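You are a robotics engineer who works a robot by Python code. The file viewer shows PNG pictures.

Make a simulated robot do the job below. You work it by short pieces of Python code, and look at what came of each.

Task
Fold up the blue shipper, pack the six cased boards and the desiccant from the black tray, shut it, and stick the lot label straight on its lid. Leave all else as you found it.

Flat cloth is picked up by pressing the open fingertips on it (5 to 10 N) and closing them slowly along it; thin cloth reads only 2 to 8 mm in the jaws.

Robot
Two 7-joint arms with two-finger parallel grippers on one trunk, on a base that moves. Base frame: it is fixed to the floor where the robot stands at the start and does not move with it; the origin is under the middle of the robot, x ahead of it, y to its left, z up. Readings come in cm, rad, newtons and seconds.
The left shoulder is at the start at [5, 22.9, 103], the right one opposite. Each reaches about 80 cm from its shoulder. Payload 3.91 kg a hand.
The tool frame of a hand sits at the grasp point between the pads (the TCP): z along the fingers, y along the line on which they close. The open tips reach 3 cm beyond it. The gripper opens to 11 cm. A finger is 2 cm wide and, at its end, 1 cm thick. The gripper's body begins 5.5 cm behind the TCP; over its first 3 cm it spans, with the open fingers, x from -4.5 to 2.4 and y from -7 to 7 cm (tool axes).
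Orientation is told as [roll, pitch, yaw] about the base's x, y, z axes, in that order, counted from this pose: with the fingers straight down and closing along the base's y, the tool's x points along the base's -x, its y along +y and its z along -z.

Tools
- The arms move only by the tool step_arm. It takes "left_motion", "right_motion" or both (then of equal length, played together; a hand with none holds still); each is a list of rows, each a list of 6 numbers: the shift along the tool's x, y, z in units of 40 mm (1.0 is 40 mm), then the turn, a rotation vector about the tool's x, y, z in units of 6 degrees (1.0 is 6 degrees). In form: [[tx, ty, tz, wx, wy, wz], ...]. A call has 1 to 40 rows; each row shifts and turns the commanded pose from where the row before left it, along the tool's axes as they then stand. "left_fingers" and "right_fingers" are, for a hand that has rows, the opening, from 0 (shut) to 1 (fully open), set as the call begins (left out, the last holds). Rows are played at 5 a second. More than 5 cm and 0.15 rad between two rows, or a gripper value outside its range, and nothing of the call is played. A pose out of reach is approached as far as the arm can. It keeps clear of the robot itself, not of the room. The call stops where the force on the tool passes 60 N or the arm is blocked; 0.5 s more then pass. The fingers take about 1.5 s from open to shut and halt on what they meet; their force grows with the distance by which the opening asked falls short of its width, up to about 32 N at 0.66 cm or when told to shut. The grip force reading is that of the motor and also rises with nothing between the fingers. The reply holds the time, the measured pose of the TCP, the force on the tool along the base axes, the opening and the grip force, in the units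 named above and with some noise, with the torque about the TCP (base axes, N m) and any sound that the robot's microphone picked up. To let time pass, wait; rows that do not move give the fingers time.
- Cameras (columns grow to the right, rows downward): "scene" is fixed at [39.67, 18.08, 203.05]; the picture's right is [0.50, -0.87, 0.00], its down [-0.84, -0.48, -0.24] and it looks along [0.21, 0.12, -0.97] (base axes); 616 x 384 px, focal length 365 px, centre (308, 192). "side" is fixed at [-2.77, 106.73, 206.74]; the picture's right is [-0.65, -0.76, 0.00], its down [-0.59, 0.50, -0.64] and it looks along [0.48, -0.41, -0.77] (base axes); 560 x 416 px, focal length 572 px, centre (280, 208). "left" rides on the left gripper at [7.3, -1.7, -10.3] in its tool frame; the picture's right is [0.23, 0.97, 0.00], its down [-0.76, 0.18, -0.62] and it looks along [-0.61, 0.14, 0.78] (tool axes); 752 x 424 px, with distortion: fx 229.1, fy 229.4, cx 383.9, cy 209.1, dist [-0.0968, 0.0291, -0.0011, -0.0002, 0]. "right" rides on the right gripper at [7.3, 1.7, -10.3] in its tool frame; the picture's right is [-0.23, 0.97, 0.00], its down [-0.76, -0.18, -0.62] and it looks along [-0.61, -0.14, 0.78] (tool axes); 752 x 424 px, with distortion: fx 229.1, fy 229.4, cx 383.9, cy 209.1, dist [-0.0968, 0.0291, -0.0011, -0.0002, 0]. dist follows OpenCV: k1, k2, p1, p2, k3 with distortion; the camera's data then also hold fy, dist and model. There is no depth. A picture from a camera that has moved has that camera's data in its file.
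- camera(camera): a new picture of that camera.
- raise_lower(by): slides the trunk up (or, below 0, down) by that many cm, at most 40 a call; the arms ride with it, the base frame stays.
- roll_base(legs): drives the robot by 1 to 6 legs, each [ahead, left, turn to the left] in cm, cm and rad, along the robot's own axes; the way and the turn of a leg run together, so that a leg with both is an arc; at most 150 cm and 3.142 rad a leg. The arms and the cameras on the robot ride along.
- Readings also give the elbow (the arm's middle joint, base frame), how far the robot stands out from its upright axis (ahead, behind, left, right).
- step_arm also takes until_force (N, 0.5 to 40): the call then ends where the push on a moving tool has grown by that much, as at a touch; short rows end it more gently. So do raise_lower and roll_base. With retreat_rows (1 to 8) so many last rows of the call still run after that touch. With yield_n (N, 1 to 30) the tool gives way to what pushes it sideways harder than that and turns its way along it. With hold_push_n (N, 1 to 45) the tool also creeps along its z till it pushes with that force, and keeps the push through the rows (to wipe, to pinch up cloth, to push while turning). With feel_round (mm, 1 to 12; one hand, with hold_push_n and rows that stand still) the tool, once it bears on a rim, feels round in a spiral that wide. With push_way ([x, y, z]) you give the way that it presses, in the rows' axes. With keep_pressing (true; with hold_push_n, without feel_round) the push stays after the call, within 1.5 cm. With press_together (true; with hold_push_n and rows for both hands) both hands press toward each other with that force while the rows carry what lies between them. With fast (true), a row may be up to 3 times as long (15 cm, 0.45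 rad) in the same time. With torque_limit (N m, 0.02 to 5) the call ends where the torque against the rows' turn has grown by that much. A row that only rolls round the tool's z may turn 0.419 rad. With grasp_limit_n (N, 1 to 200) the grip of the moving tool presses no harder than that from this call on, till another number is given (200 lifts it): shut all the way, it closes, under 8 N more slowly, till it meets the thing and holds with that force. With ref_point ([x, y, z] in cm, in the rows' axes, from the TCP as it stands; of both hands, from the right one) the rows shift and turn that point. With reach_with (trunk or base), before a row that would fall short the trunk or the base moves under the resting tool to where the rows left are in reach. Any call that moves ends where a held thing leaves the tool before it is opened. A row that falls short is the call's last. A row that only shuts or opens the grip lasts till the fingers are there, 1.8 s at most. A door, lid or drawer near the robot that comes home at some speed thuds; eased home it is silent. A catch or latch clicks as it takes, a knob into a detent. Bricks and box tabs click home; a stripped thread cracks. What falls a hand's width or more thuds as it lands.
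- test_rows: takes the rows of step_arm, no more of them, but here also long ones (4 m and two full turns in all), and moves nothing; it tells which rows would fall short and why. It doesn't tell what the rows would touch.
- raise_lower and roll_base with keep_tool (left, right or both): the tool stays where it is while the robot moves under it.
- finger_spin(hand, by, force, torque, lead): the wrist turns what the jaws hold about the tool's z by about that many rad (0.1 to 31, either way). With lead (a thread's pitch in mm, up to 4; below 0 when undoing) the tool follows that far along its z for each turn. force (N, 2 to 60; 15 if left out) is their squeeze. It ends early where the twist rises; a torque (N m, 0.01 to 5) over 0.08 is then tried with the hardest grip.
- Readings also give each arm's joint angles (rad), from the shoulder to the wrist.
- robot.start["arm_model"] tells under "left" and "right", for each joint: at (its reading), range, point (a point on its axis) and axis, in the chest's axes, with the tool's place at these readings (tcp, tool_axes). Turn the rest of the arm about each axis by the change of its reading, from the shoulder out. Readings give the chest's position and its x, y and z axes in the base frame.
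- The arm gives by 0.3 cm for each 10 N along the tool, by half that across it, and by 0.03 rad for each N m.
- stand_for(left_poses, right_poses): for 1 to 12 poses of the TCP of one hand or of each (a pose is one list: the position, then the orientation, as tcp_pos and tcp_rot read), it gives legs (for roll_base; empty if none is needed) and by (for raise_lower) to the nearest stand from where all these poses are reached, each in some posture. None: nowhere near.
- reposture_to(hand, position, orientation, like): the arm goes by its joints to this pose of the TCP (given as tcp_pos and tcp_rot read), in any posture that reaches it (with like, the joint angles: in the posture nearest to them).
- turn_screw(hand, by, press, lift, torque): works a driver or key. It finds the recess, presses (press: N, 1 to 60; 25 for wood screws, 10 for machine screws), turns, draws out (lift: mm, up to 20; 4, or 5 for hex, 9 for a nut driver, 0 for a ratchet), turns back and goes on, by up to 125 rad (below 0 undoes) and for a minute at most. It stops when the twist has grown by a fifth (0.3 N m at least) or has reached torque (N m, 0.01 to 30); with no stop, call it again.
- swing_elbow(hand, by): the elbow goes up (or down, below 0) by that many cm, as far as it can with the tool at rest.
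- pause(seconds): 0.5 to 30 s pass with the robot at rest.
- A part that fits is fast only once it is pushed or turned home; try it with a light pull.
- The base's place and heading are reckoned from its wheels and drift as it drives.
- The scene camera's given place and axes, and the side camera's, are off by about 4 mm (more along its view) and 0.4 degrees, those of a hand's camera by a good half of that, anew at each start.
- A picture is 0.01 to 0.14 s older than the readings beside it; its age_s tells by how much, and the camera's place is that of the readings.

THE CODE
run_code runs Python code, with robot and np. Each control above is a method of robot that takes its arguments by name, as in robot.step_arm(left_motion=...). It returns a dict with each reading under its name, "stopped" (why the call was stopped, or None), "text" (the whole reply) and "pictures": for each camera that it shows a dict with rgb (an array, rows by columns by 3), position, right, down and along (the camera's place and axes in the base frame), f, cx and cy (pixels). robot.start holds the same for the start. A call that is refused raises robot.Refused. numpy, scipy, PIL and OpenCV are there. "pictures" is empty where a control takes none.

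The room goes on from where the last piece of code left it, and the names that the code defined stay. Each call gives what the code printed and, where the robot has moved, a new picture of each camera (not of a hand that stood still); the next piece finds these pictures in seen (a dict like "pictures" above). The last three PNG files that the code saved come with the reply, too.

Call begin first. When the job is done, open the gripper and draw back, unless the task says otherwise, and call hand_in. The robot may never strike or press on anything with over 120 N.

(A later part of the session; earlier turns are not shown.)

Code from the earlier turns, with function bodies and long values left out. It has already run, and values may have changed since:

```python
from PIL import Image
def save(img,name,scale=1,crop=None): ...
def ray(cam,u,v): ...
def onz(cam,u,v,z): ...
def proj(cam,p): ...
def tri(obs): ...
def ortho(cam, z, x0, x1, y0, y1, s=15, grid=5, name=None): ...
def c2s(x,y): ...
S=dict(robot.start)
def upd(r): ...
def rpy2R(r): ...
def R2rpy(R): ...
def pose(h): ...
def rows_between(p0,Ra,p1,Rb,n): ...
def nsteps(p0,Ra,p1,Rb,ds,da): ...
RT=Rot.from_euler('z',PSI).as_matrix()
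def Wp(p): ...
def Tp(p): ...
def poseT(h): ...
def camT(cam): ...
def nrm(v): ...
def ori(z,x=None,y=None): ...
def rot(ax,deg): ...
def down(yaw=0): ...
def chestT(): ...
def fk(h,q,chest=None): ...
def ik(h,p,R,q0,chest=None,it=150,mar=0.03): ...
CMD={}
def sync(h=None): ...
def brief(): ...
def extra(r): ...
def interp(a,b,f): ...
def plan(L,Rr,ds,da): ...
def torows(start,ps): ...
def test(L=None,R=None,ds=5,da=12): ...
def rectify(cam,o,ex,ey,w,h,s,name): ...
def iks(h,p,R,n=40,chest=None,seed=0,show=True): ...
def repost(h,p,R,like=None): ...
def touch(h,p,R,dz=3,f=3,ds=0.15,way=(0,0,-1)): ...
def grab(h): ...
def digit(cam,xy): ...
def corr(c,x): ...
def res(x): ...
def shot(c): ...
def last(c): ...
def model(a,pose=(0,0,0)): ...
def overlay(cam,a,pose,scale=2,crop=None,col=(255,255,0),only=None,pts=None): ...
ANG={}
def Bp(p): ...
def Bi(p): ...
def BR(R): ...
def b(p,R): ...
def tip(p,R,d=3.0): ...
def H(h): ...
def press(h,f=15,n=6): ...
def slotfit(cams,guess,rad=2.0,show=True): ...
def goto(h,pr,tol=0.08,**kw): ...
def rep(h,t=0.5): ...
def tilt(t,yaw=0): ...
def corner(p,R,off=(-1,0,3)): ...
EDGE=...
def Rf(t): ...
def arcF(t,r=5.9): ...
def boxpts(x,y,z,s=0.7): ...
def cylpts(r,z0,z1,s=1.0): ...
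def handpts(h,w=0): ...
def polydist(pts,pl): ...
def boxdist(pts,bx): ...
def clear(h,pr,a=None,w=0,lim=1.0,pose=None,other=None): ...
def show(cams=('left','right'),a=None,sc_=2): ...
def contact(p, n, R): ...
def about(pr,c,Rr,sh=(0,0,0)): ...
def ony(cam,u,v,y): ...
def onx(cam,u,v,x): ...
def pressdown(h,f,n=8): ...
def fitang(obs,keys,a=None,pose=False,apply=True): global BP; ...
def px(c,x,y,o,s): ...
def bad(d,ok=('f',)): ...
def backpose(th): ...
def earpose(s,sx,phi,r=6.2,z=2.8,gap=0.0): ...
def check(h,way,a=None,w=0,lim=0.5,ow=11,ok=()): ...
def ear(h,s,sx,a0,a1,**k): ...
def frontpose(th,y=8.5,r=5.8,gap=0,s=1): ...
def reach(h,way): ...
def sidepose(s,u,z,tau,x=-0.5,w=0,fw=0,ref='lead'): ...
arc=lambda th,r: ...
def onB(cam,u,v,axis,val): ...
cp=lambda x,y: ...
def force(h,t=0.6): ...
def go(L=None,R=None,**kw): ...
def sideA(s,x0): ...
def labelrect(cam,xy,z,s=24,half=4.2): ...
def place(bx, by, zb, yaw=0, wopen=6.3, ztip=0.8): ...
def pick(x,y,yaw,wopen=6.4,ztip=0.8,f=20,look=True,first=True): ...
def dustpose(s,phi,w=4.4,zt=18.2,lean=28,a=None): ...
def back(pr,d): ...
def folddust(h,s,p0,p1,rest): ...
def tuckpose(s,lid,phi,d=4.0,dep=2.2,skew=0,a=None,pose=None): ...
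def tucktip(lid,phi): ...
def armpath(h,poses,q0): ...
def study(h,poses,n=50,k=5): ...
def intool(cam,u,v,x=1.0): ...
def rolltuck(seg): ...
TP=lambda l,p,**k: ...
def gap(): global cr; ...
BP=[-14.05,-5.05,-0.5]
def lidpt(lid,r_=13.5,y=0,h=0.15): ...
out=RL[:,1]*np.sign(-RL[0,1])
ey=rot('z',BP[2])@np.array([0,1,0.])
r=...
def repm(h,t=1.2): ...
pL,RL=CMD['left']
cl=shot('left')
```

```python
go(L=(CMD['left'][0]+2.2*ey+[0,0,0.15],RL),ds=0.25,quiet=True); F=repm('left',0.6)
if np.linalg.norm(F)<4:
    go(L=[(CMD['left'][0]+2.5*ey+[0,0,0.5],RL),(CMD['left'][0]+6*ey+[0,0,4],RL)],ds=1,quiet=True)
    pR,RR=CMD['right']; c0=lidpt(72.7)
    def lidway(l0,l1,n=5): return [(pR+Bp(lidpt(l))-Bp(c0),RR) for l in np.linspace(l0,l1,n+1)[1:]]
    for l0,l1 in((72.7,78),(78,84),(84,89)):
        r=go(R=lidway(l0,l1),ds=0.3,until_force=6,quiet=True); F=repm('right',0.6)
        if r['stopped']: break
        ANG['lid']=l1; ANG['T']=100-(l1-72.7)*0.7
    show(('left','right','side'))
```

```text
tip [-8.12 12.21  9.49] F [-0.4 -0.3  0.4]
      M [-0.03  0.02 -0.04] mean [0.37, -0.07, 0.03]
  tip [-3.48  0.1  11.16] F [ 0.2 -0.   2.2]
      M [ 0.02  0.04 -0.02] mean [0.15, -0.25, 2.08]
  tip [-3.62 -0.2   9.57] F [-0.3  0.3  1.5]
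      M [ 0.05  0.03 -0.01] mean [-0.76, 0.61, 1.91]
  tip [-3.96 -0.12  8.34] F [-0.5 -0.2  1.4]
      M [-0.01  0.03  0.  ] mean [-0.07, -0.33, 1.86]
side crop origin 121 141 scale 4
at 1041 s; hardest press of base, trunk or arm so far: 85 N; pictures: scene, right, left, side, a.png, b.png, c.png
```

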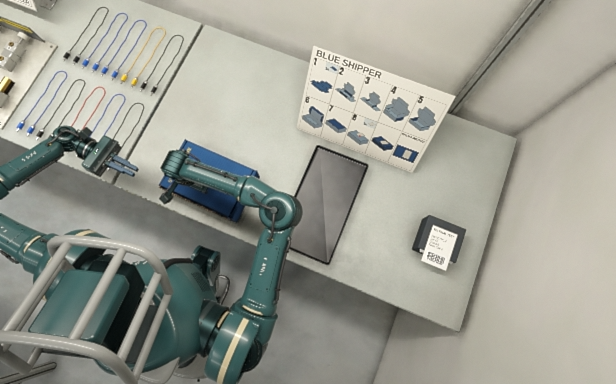

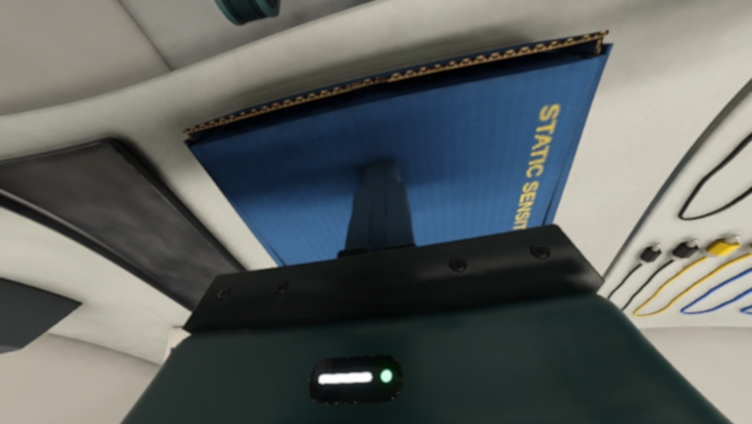

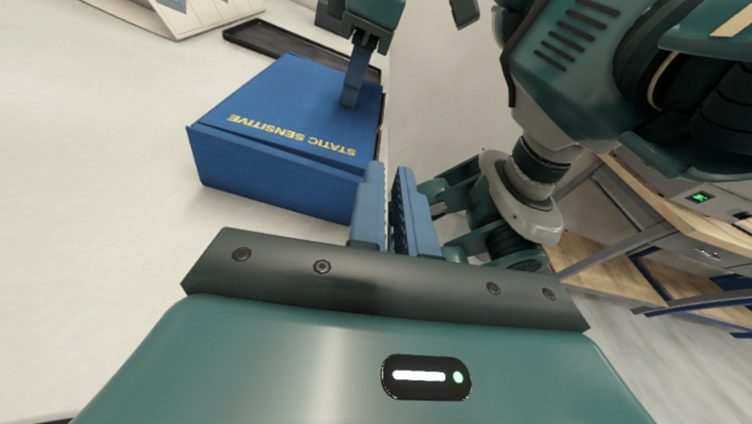

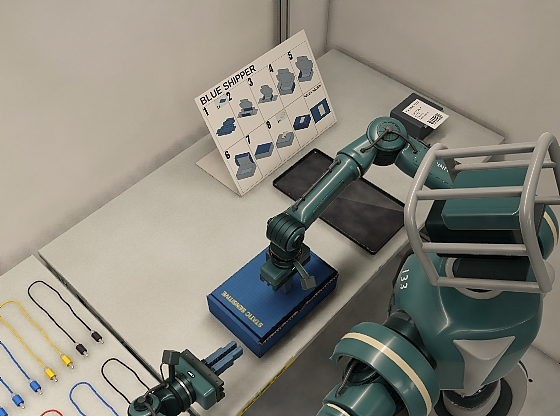

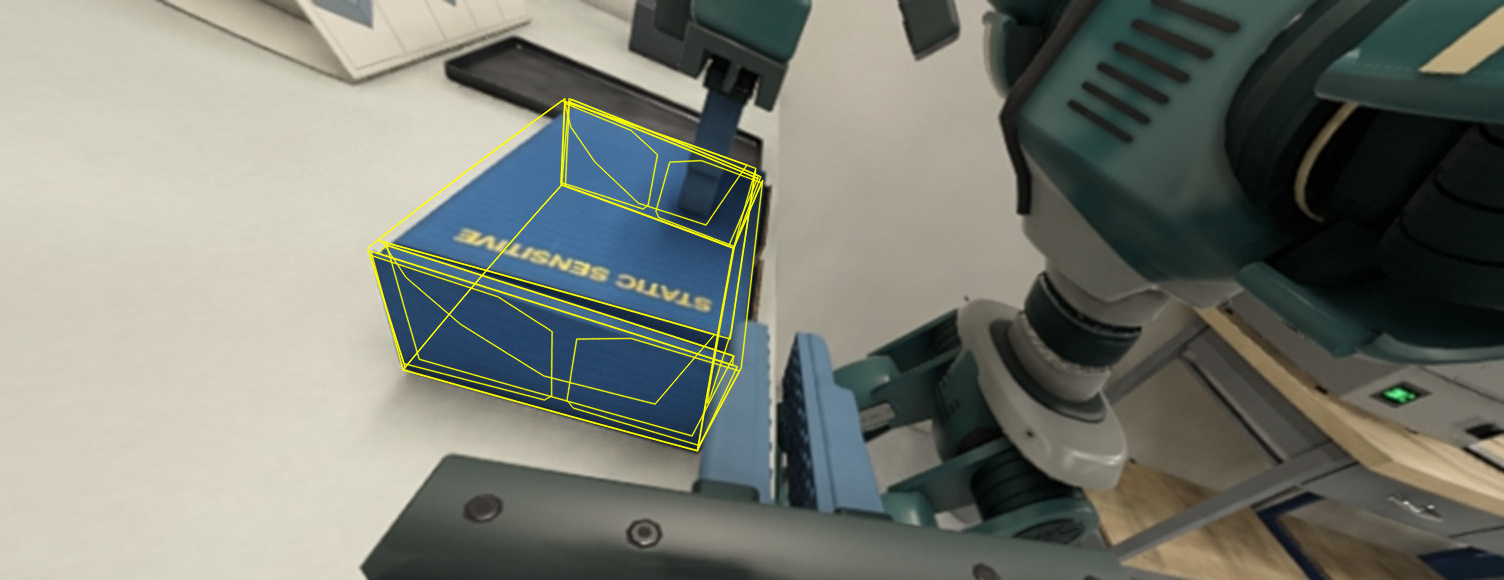

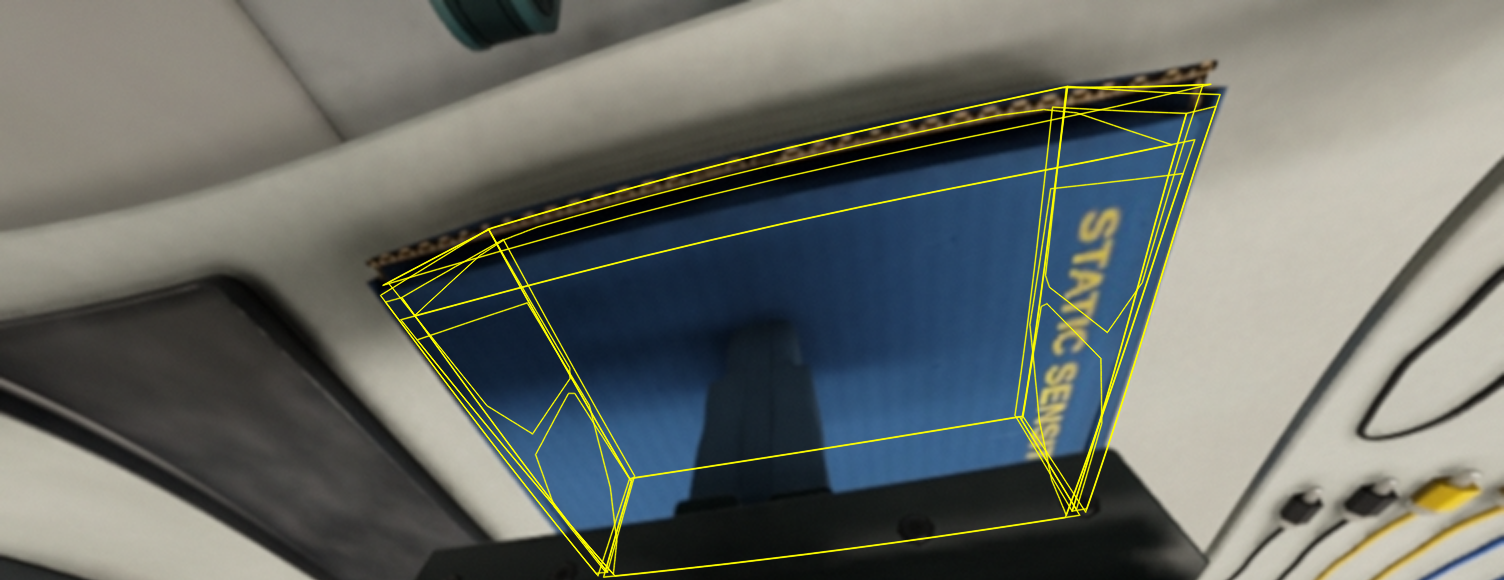

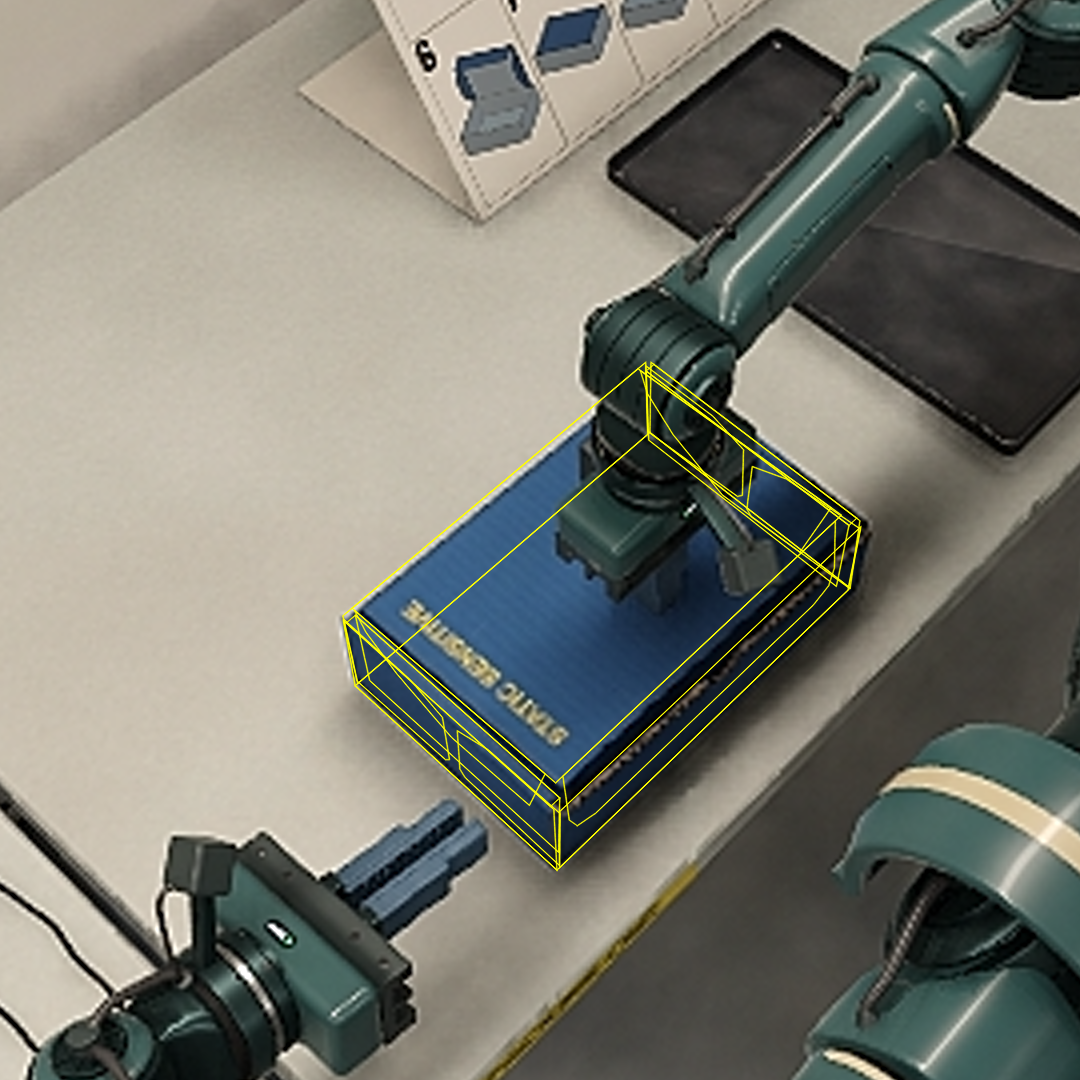

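```python
for dz in (0.4,0.3,0.25):
    r=go(R=(CMD['right'][0]+[0,0,-dz],RR),ds=0.1,until_force=6,quiet=True); F=repm('right',0.6)
    if r['stopped']: break
cl=shot('left'); save(np.clip(cl['rgb']*1.3,0,255).astype(np.uint8),'a.png',6,(170,30,420,240))
go(R=(CMD['right'][0]+[0,0,0.6],RR),ds=0.15,quiet=True); repm('right',0.6)
go(R=(CMD['right'][0]+[0,0,1.0],RR),ds=0.25,quiet=True); repm('right',1.5)
cl=shot('left'); save(np.clip(cl['rgb']*1.3,0,255).astype(np.uint8),'b.png',6,(170,30,420,240))
cr=shot('right'); save(np.clip(cr['rgb']*1.5,0,255).astype(np.uint8),'c.png',3,(150,0,650,270))
```

```text
tip [-3.88 -0.15  7.99] F [0.8 1.  1.9]
      M [ 0.03 -0.01  0.02] mean [0.31, 0.34, 1.2]
  tip [-3.7   0.03  7.7 ] F [-0.9 -0.3  0.9]
      M [-0.01  0.02 -0.01] mean [-0.82, -0.38, 1.39]
  tip [-3.82 -0.09  7.62] F [1.1 0.8 1.2]
      M [ 0.02  0.01 -0.02] mean [-0.17, 0.43, 1.34]
  tip [-3.73 -0.11  8.1 ] F [-0.2 -0.1  0.5]
      M [ 0.01 -0.    0.01] mean [-0.14, -0.19, 0.2]
  tip [-3.75 -0.13  9.  ] F [-0.1 -0.3  0.3]
      M [ 0.04 -0.   -0.01] mean [0.15, -0.03, -0.03]
at 1050 s; hardest press of base, trunk or arm so far: 85 N; pictures: scene, right, side, a.png, b.png, c.png
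```

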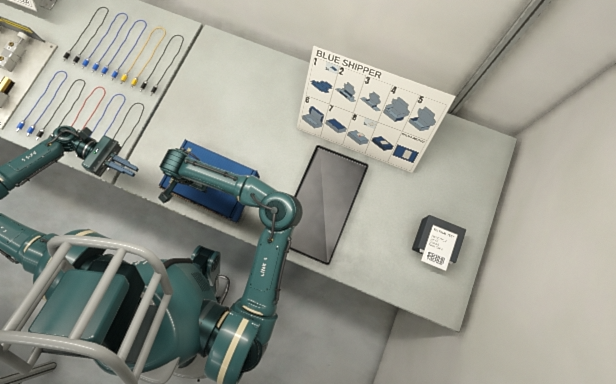

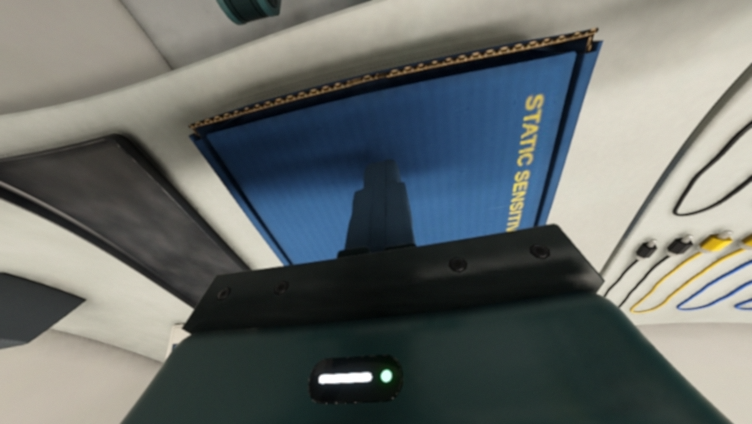

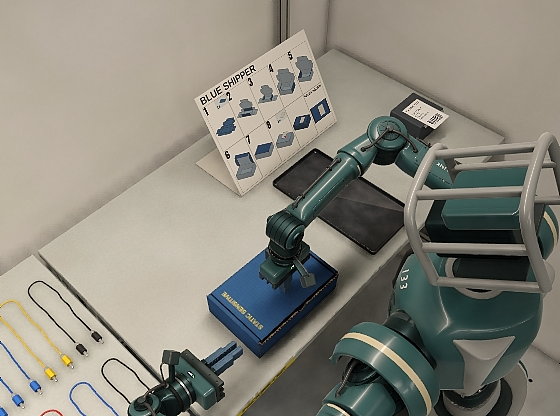

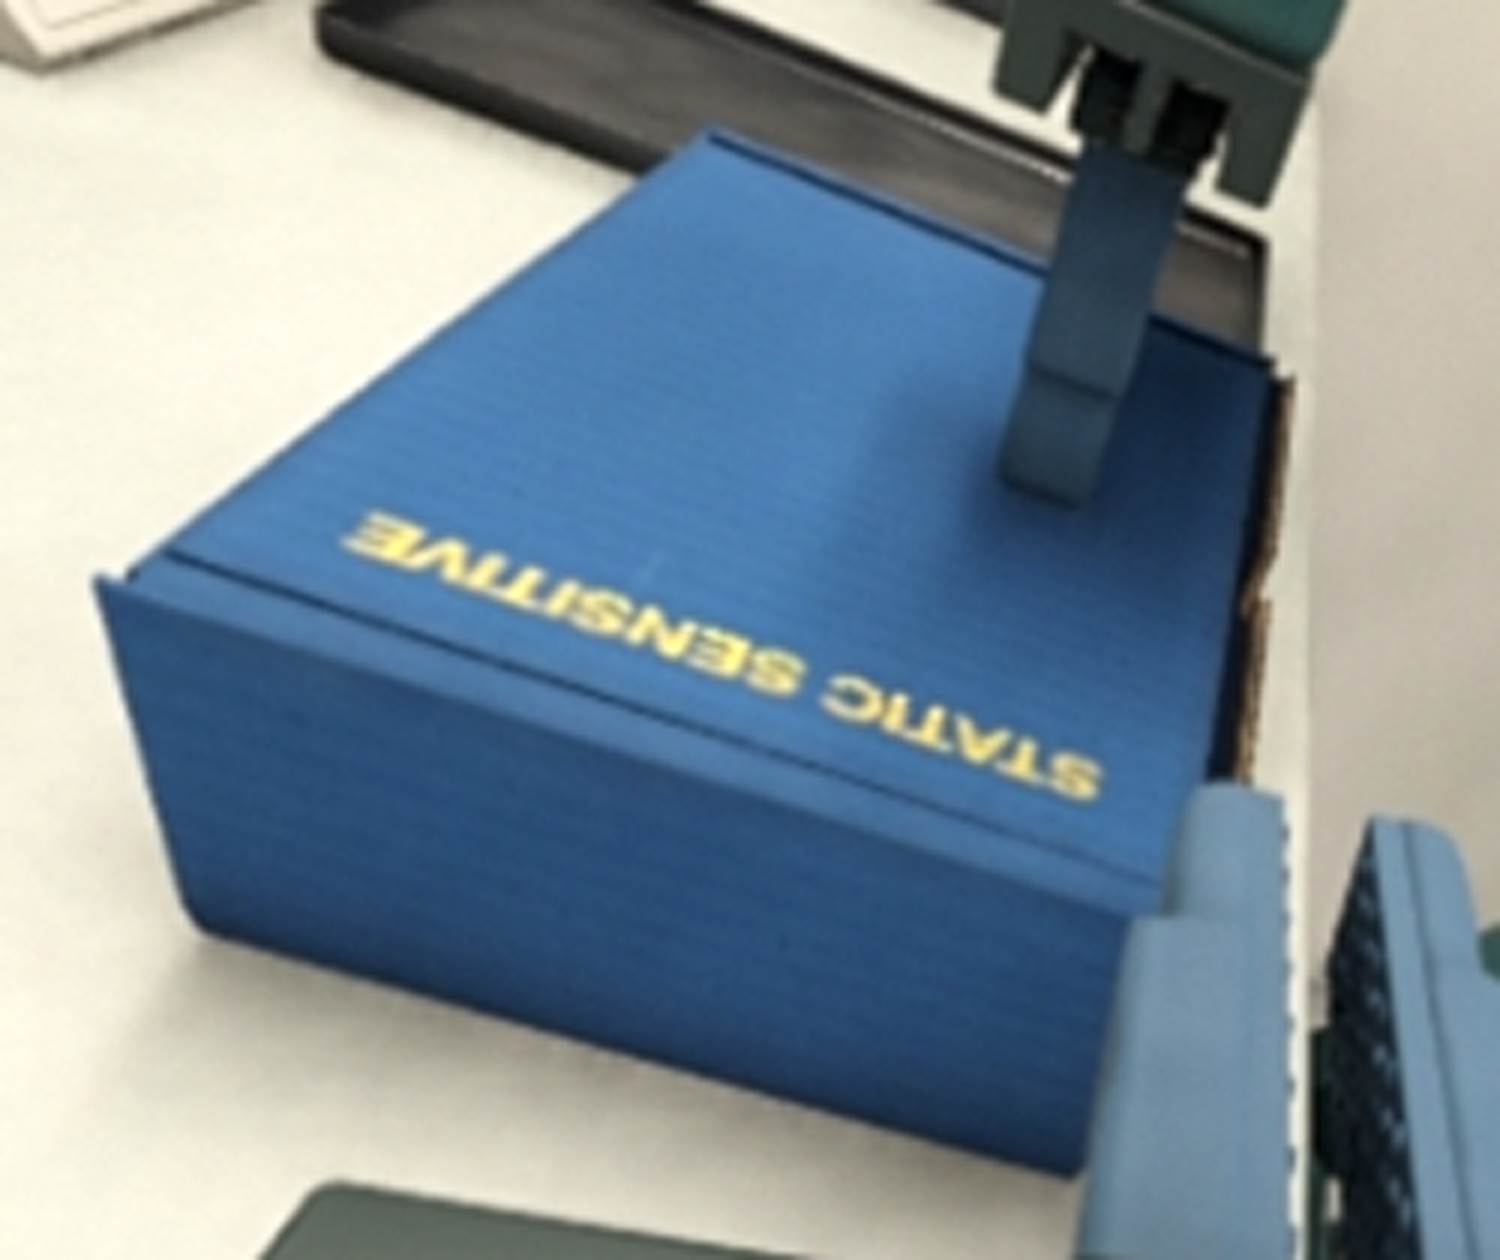

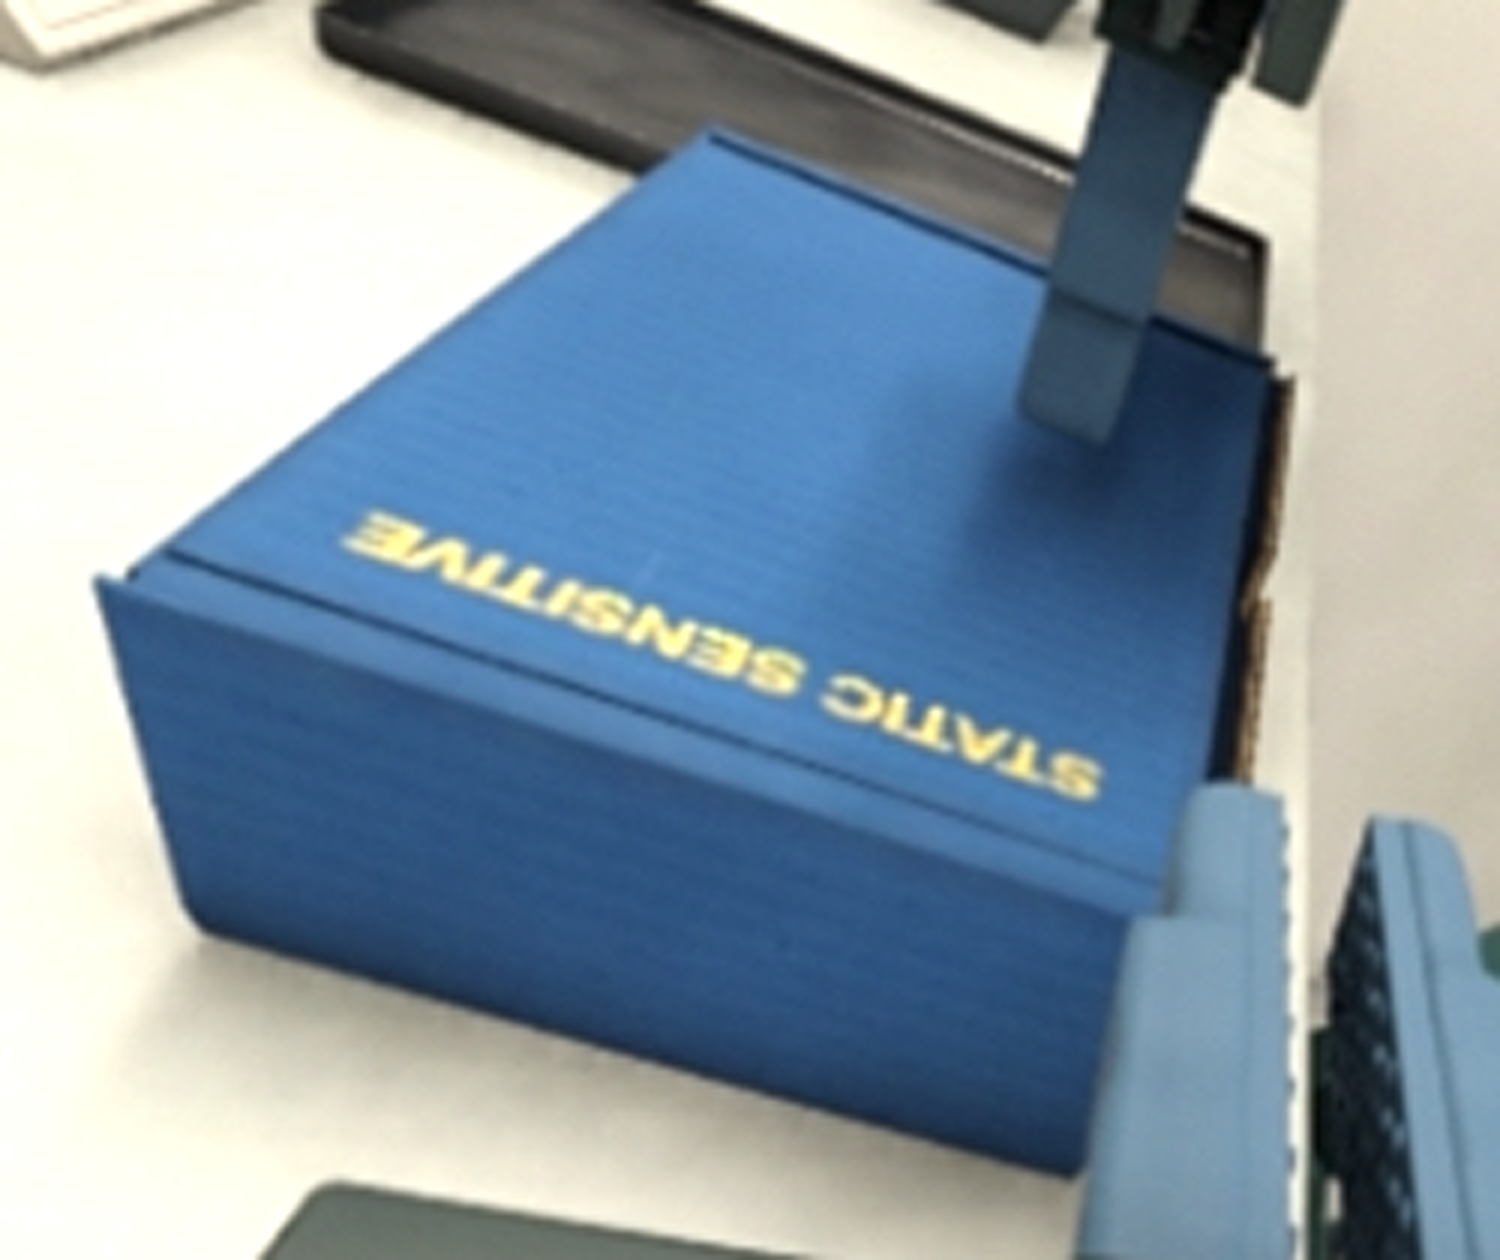

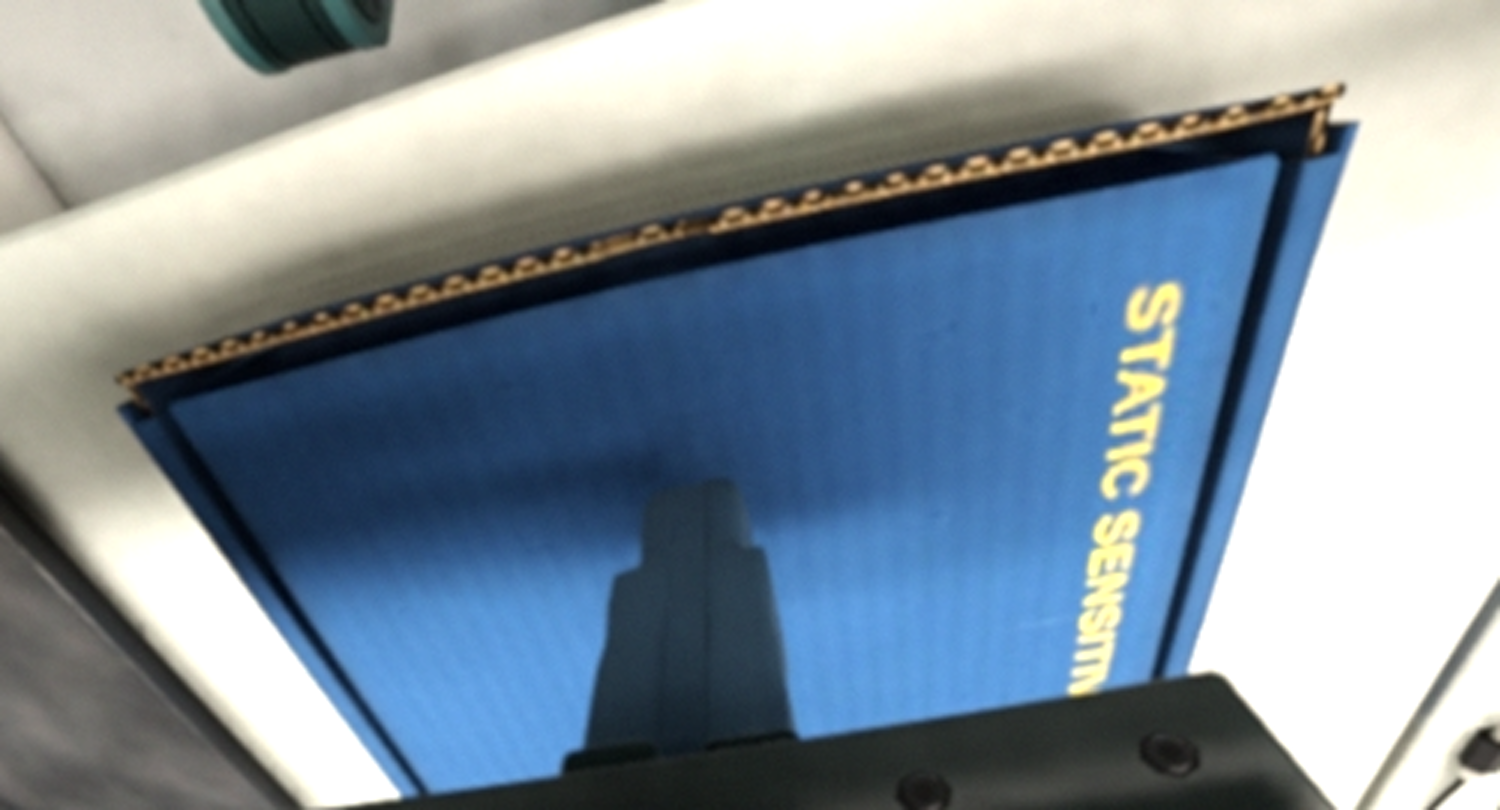

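```python
ANG.update(lid=89,T=87,B=91.5,F=85)
goto('right',tip((4,-1,19),down(0))); cr=shot('right')
goto('left',(CMD['left'][0]+[-3,0,0],CMD['left'][1]),lf=0.6); cl=shot('left')
save(overlay(cr,ANG,BP,4,(200,0,580,240)),'a.png')
save(np.clip(cr['rgb']*1.5,0,255).astype(np.uint8),'b.png',4,(200,0,580,240))
save(np.clip(cl['rgb']*1.5,0,255).astype(np.uint8),'c.png',6,(170,30,420,240))
print(EDGE)
```

```text
{'F': (1, 2), 'B': (1, 2), 'lid': (1, 2), 'T': (3, 4), 'L': (1, 2), 'R': (1, 2), 'Li': (1, 2), 'Ri': (1, 2), 'FL': (2, 3), 'FR': (2, 3), 'BL': (2, 3), 'BR': (2, 3), 'DL': (3, 4), 'DR': (3, 4)}
at 1056 s; hardest press of base, trunk or arm so far: 85 N; pictures: scene, right, left, side, a.png, b.png, c.png
```

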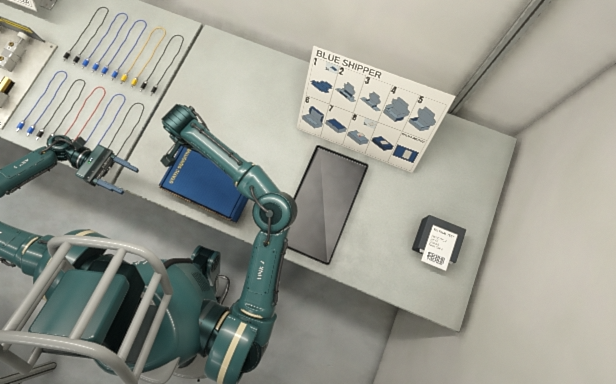

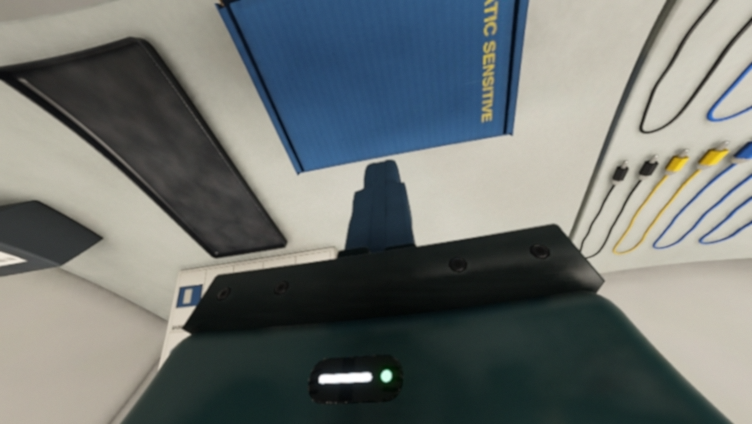

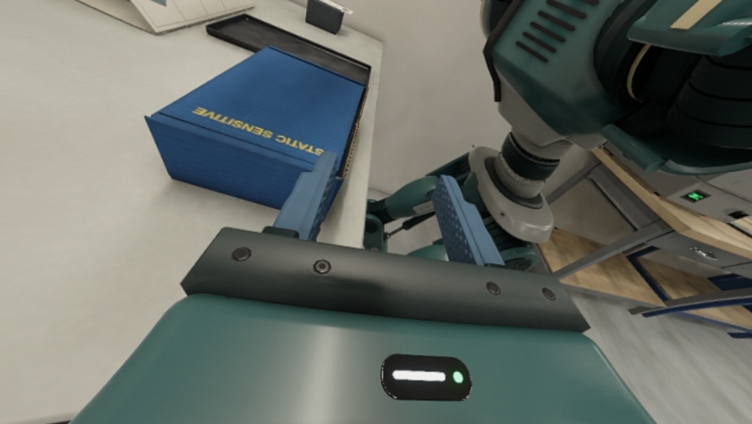

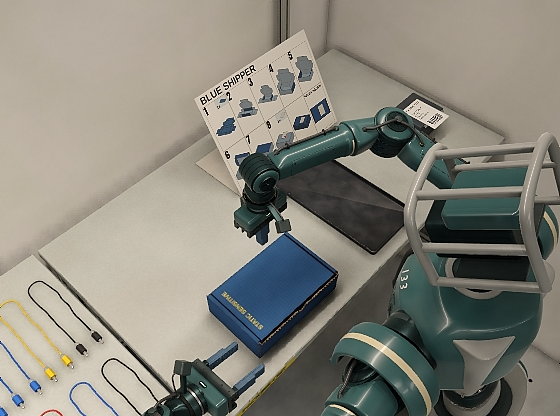

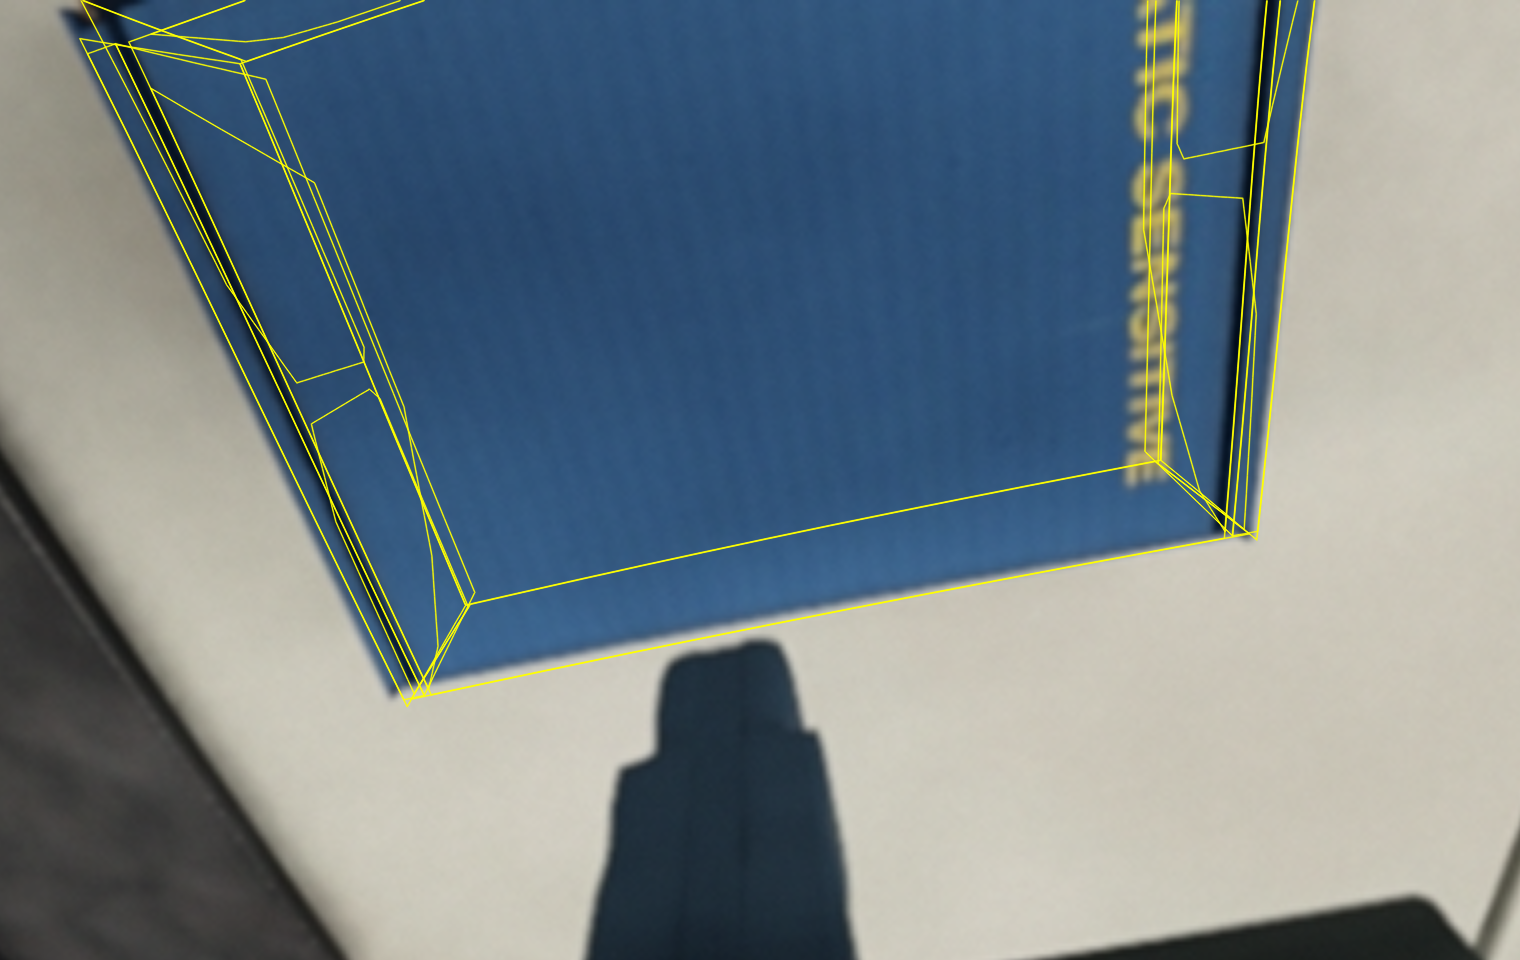

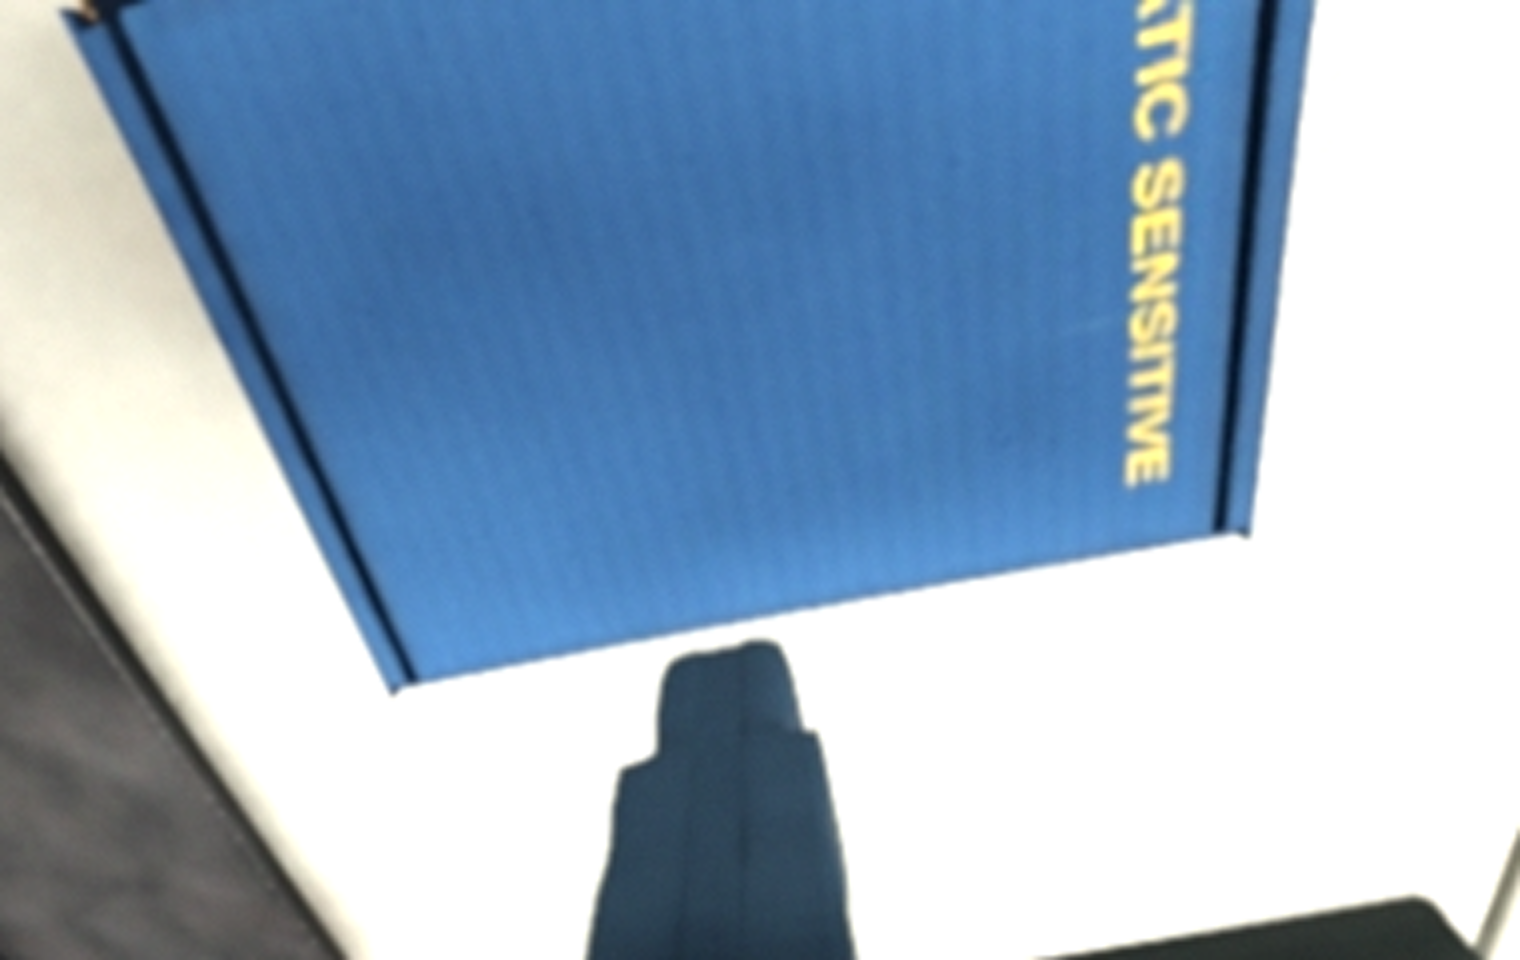

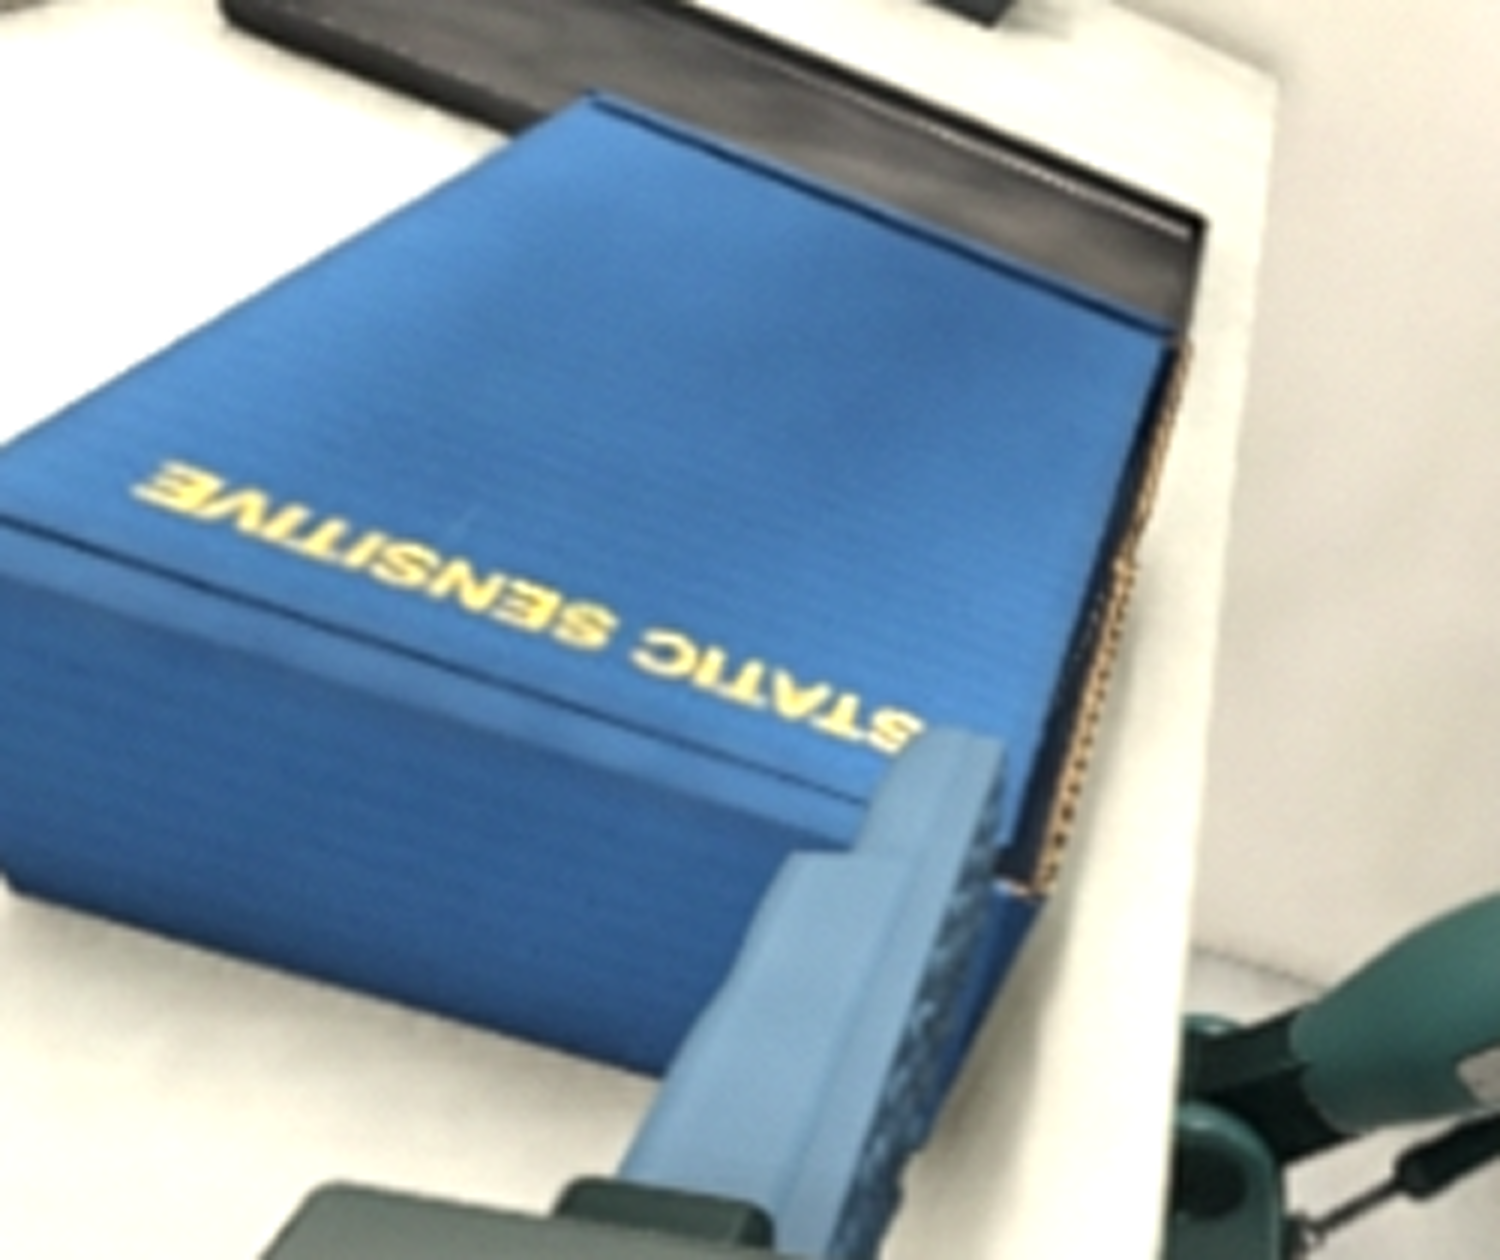

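```python
goto('right',tip((-3.5,-1,19),down(0))); cr=shot('right')
im=ortho(cr,7.75,-26,-3,-21,10,s=40,grid=0)
im=np.clip(im*1.5,0,255).astype(np.uint8); Image.fromarray(im).save('a.png'); print(im.shape)
```

```text
(920, 1240, 3)
at 1059 s; hardest press of base, trunk or arm so far: 85 N; pictures: scene, right, side, a.png
```

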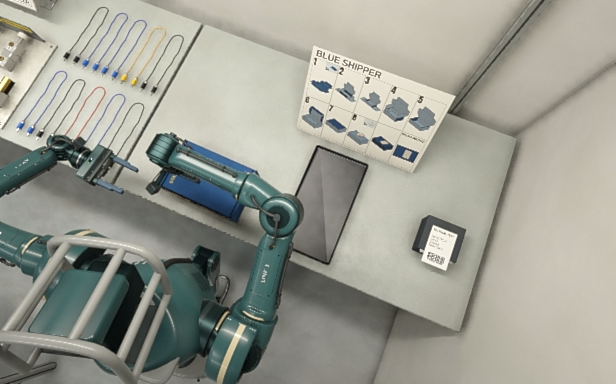

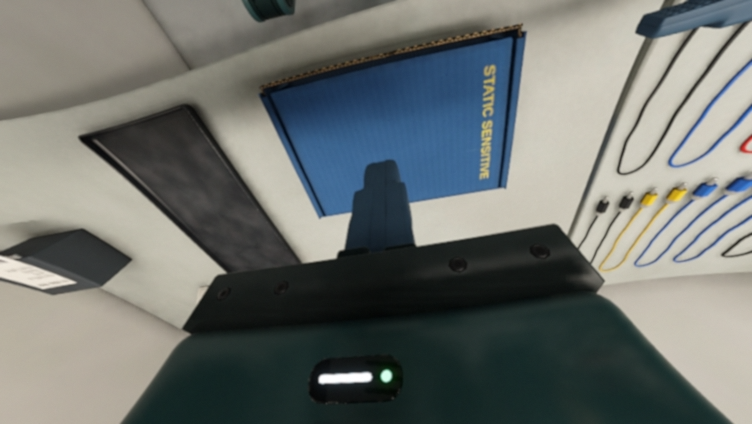

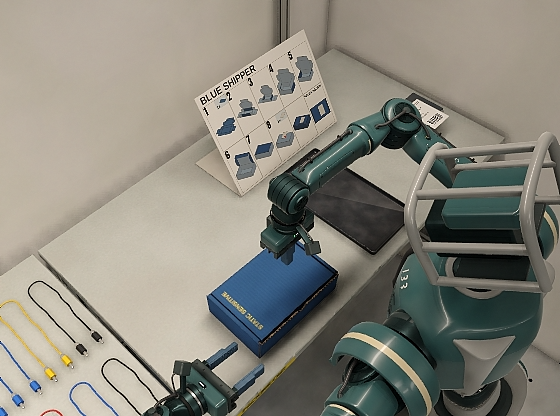

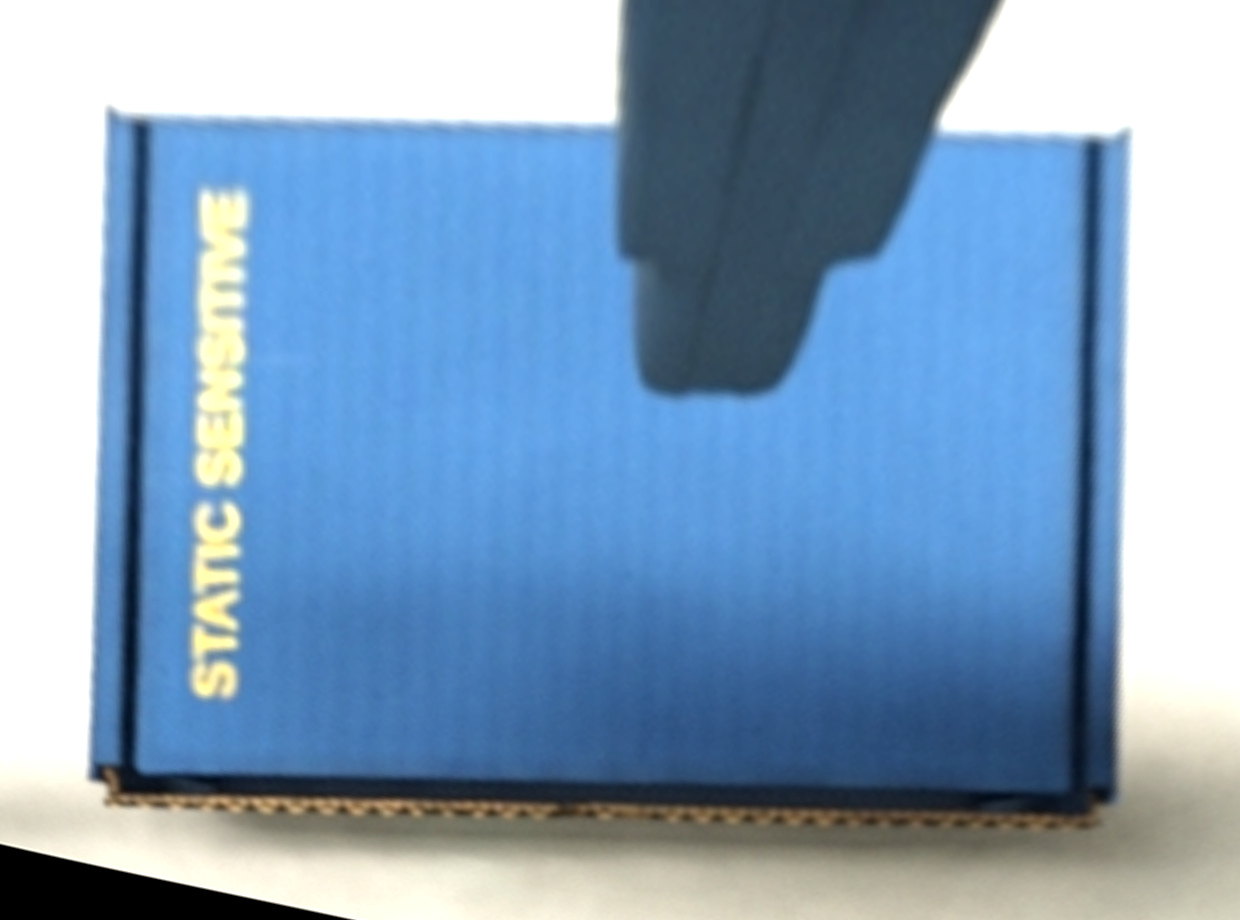

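```python
BP=[-14.36,-5.29,-1.3]; ANG.update(F=85.4,B=91.5,lid=89,T=87)
wayR=[tip((-12,-5,14),tilt(10)),tip((-11.5,-4.5,5.8),tilt(10))]
check('right',wayR,w=0); print(reach('right',wayR))
stopL=tip((9.9,-2,1.0),down(-20))
wayL=[(CMD['left'][0]+[5,2,10],CMD['left'][1]),tip((11,10,16),down(-40)),tip((11,-2,12),down(0)),tip((11,-2,1.0),down(0))]
print(reach('left',wayL))
print(clear('left',wayL[-1],None,0,0.6,other=(wayR[-1],0)))
res=study('left',[wayL[-1]],n=30,k=4)
```

```text
check {}
True
True
{}
left 5 5
1 0.4 [ 1.32  0.39 -1.4   1.43  1.33 -1.61  0.99] [-21.  17.  22.] -> [ 1.32  0.39 -1.4   1.43  1.33 -1.61  0.99] [-21.  17.  22.]
1 0.39 [ 1.31  0.38 -1.38  1.43 -1.83  1.62 -2.15] [-21.  17.  22.] -> [ 1.31  0.38 -1.38  1.43 -1.83  1.62 -2.15] [-21.  17.  22.]
1 0.31 [ 1.22  0.36 -1.25  1.43  1.22 -1.7   0.96] [-21.  16.  20.] -> [ 1.22  0.36 -1.25  1.43  1.22 -1.7   0.96] [-21.  16.  20.]
1 0.11 [ 1.98  0.14 -2.45  1.43  2.24 -0.91  0.84] [-21.  10.  40.] -> [ 1.98  0.14 -2.45  1.43  2.24 -0.91  0.84] [-21.  10.  40.]
at 1059 s; hardest press of base, trunk or arm so far: 85 N; pictures: scene, side
```

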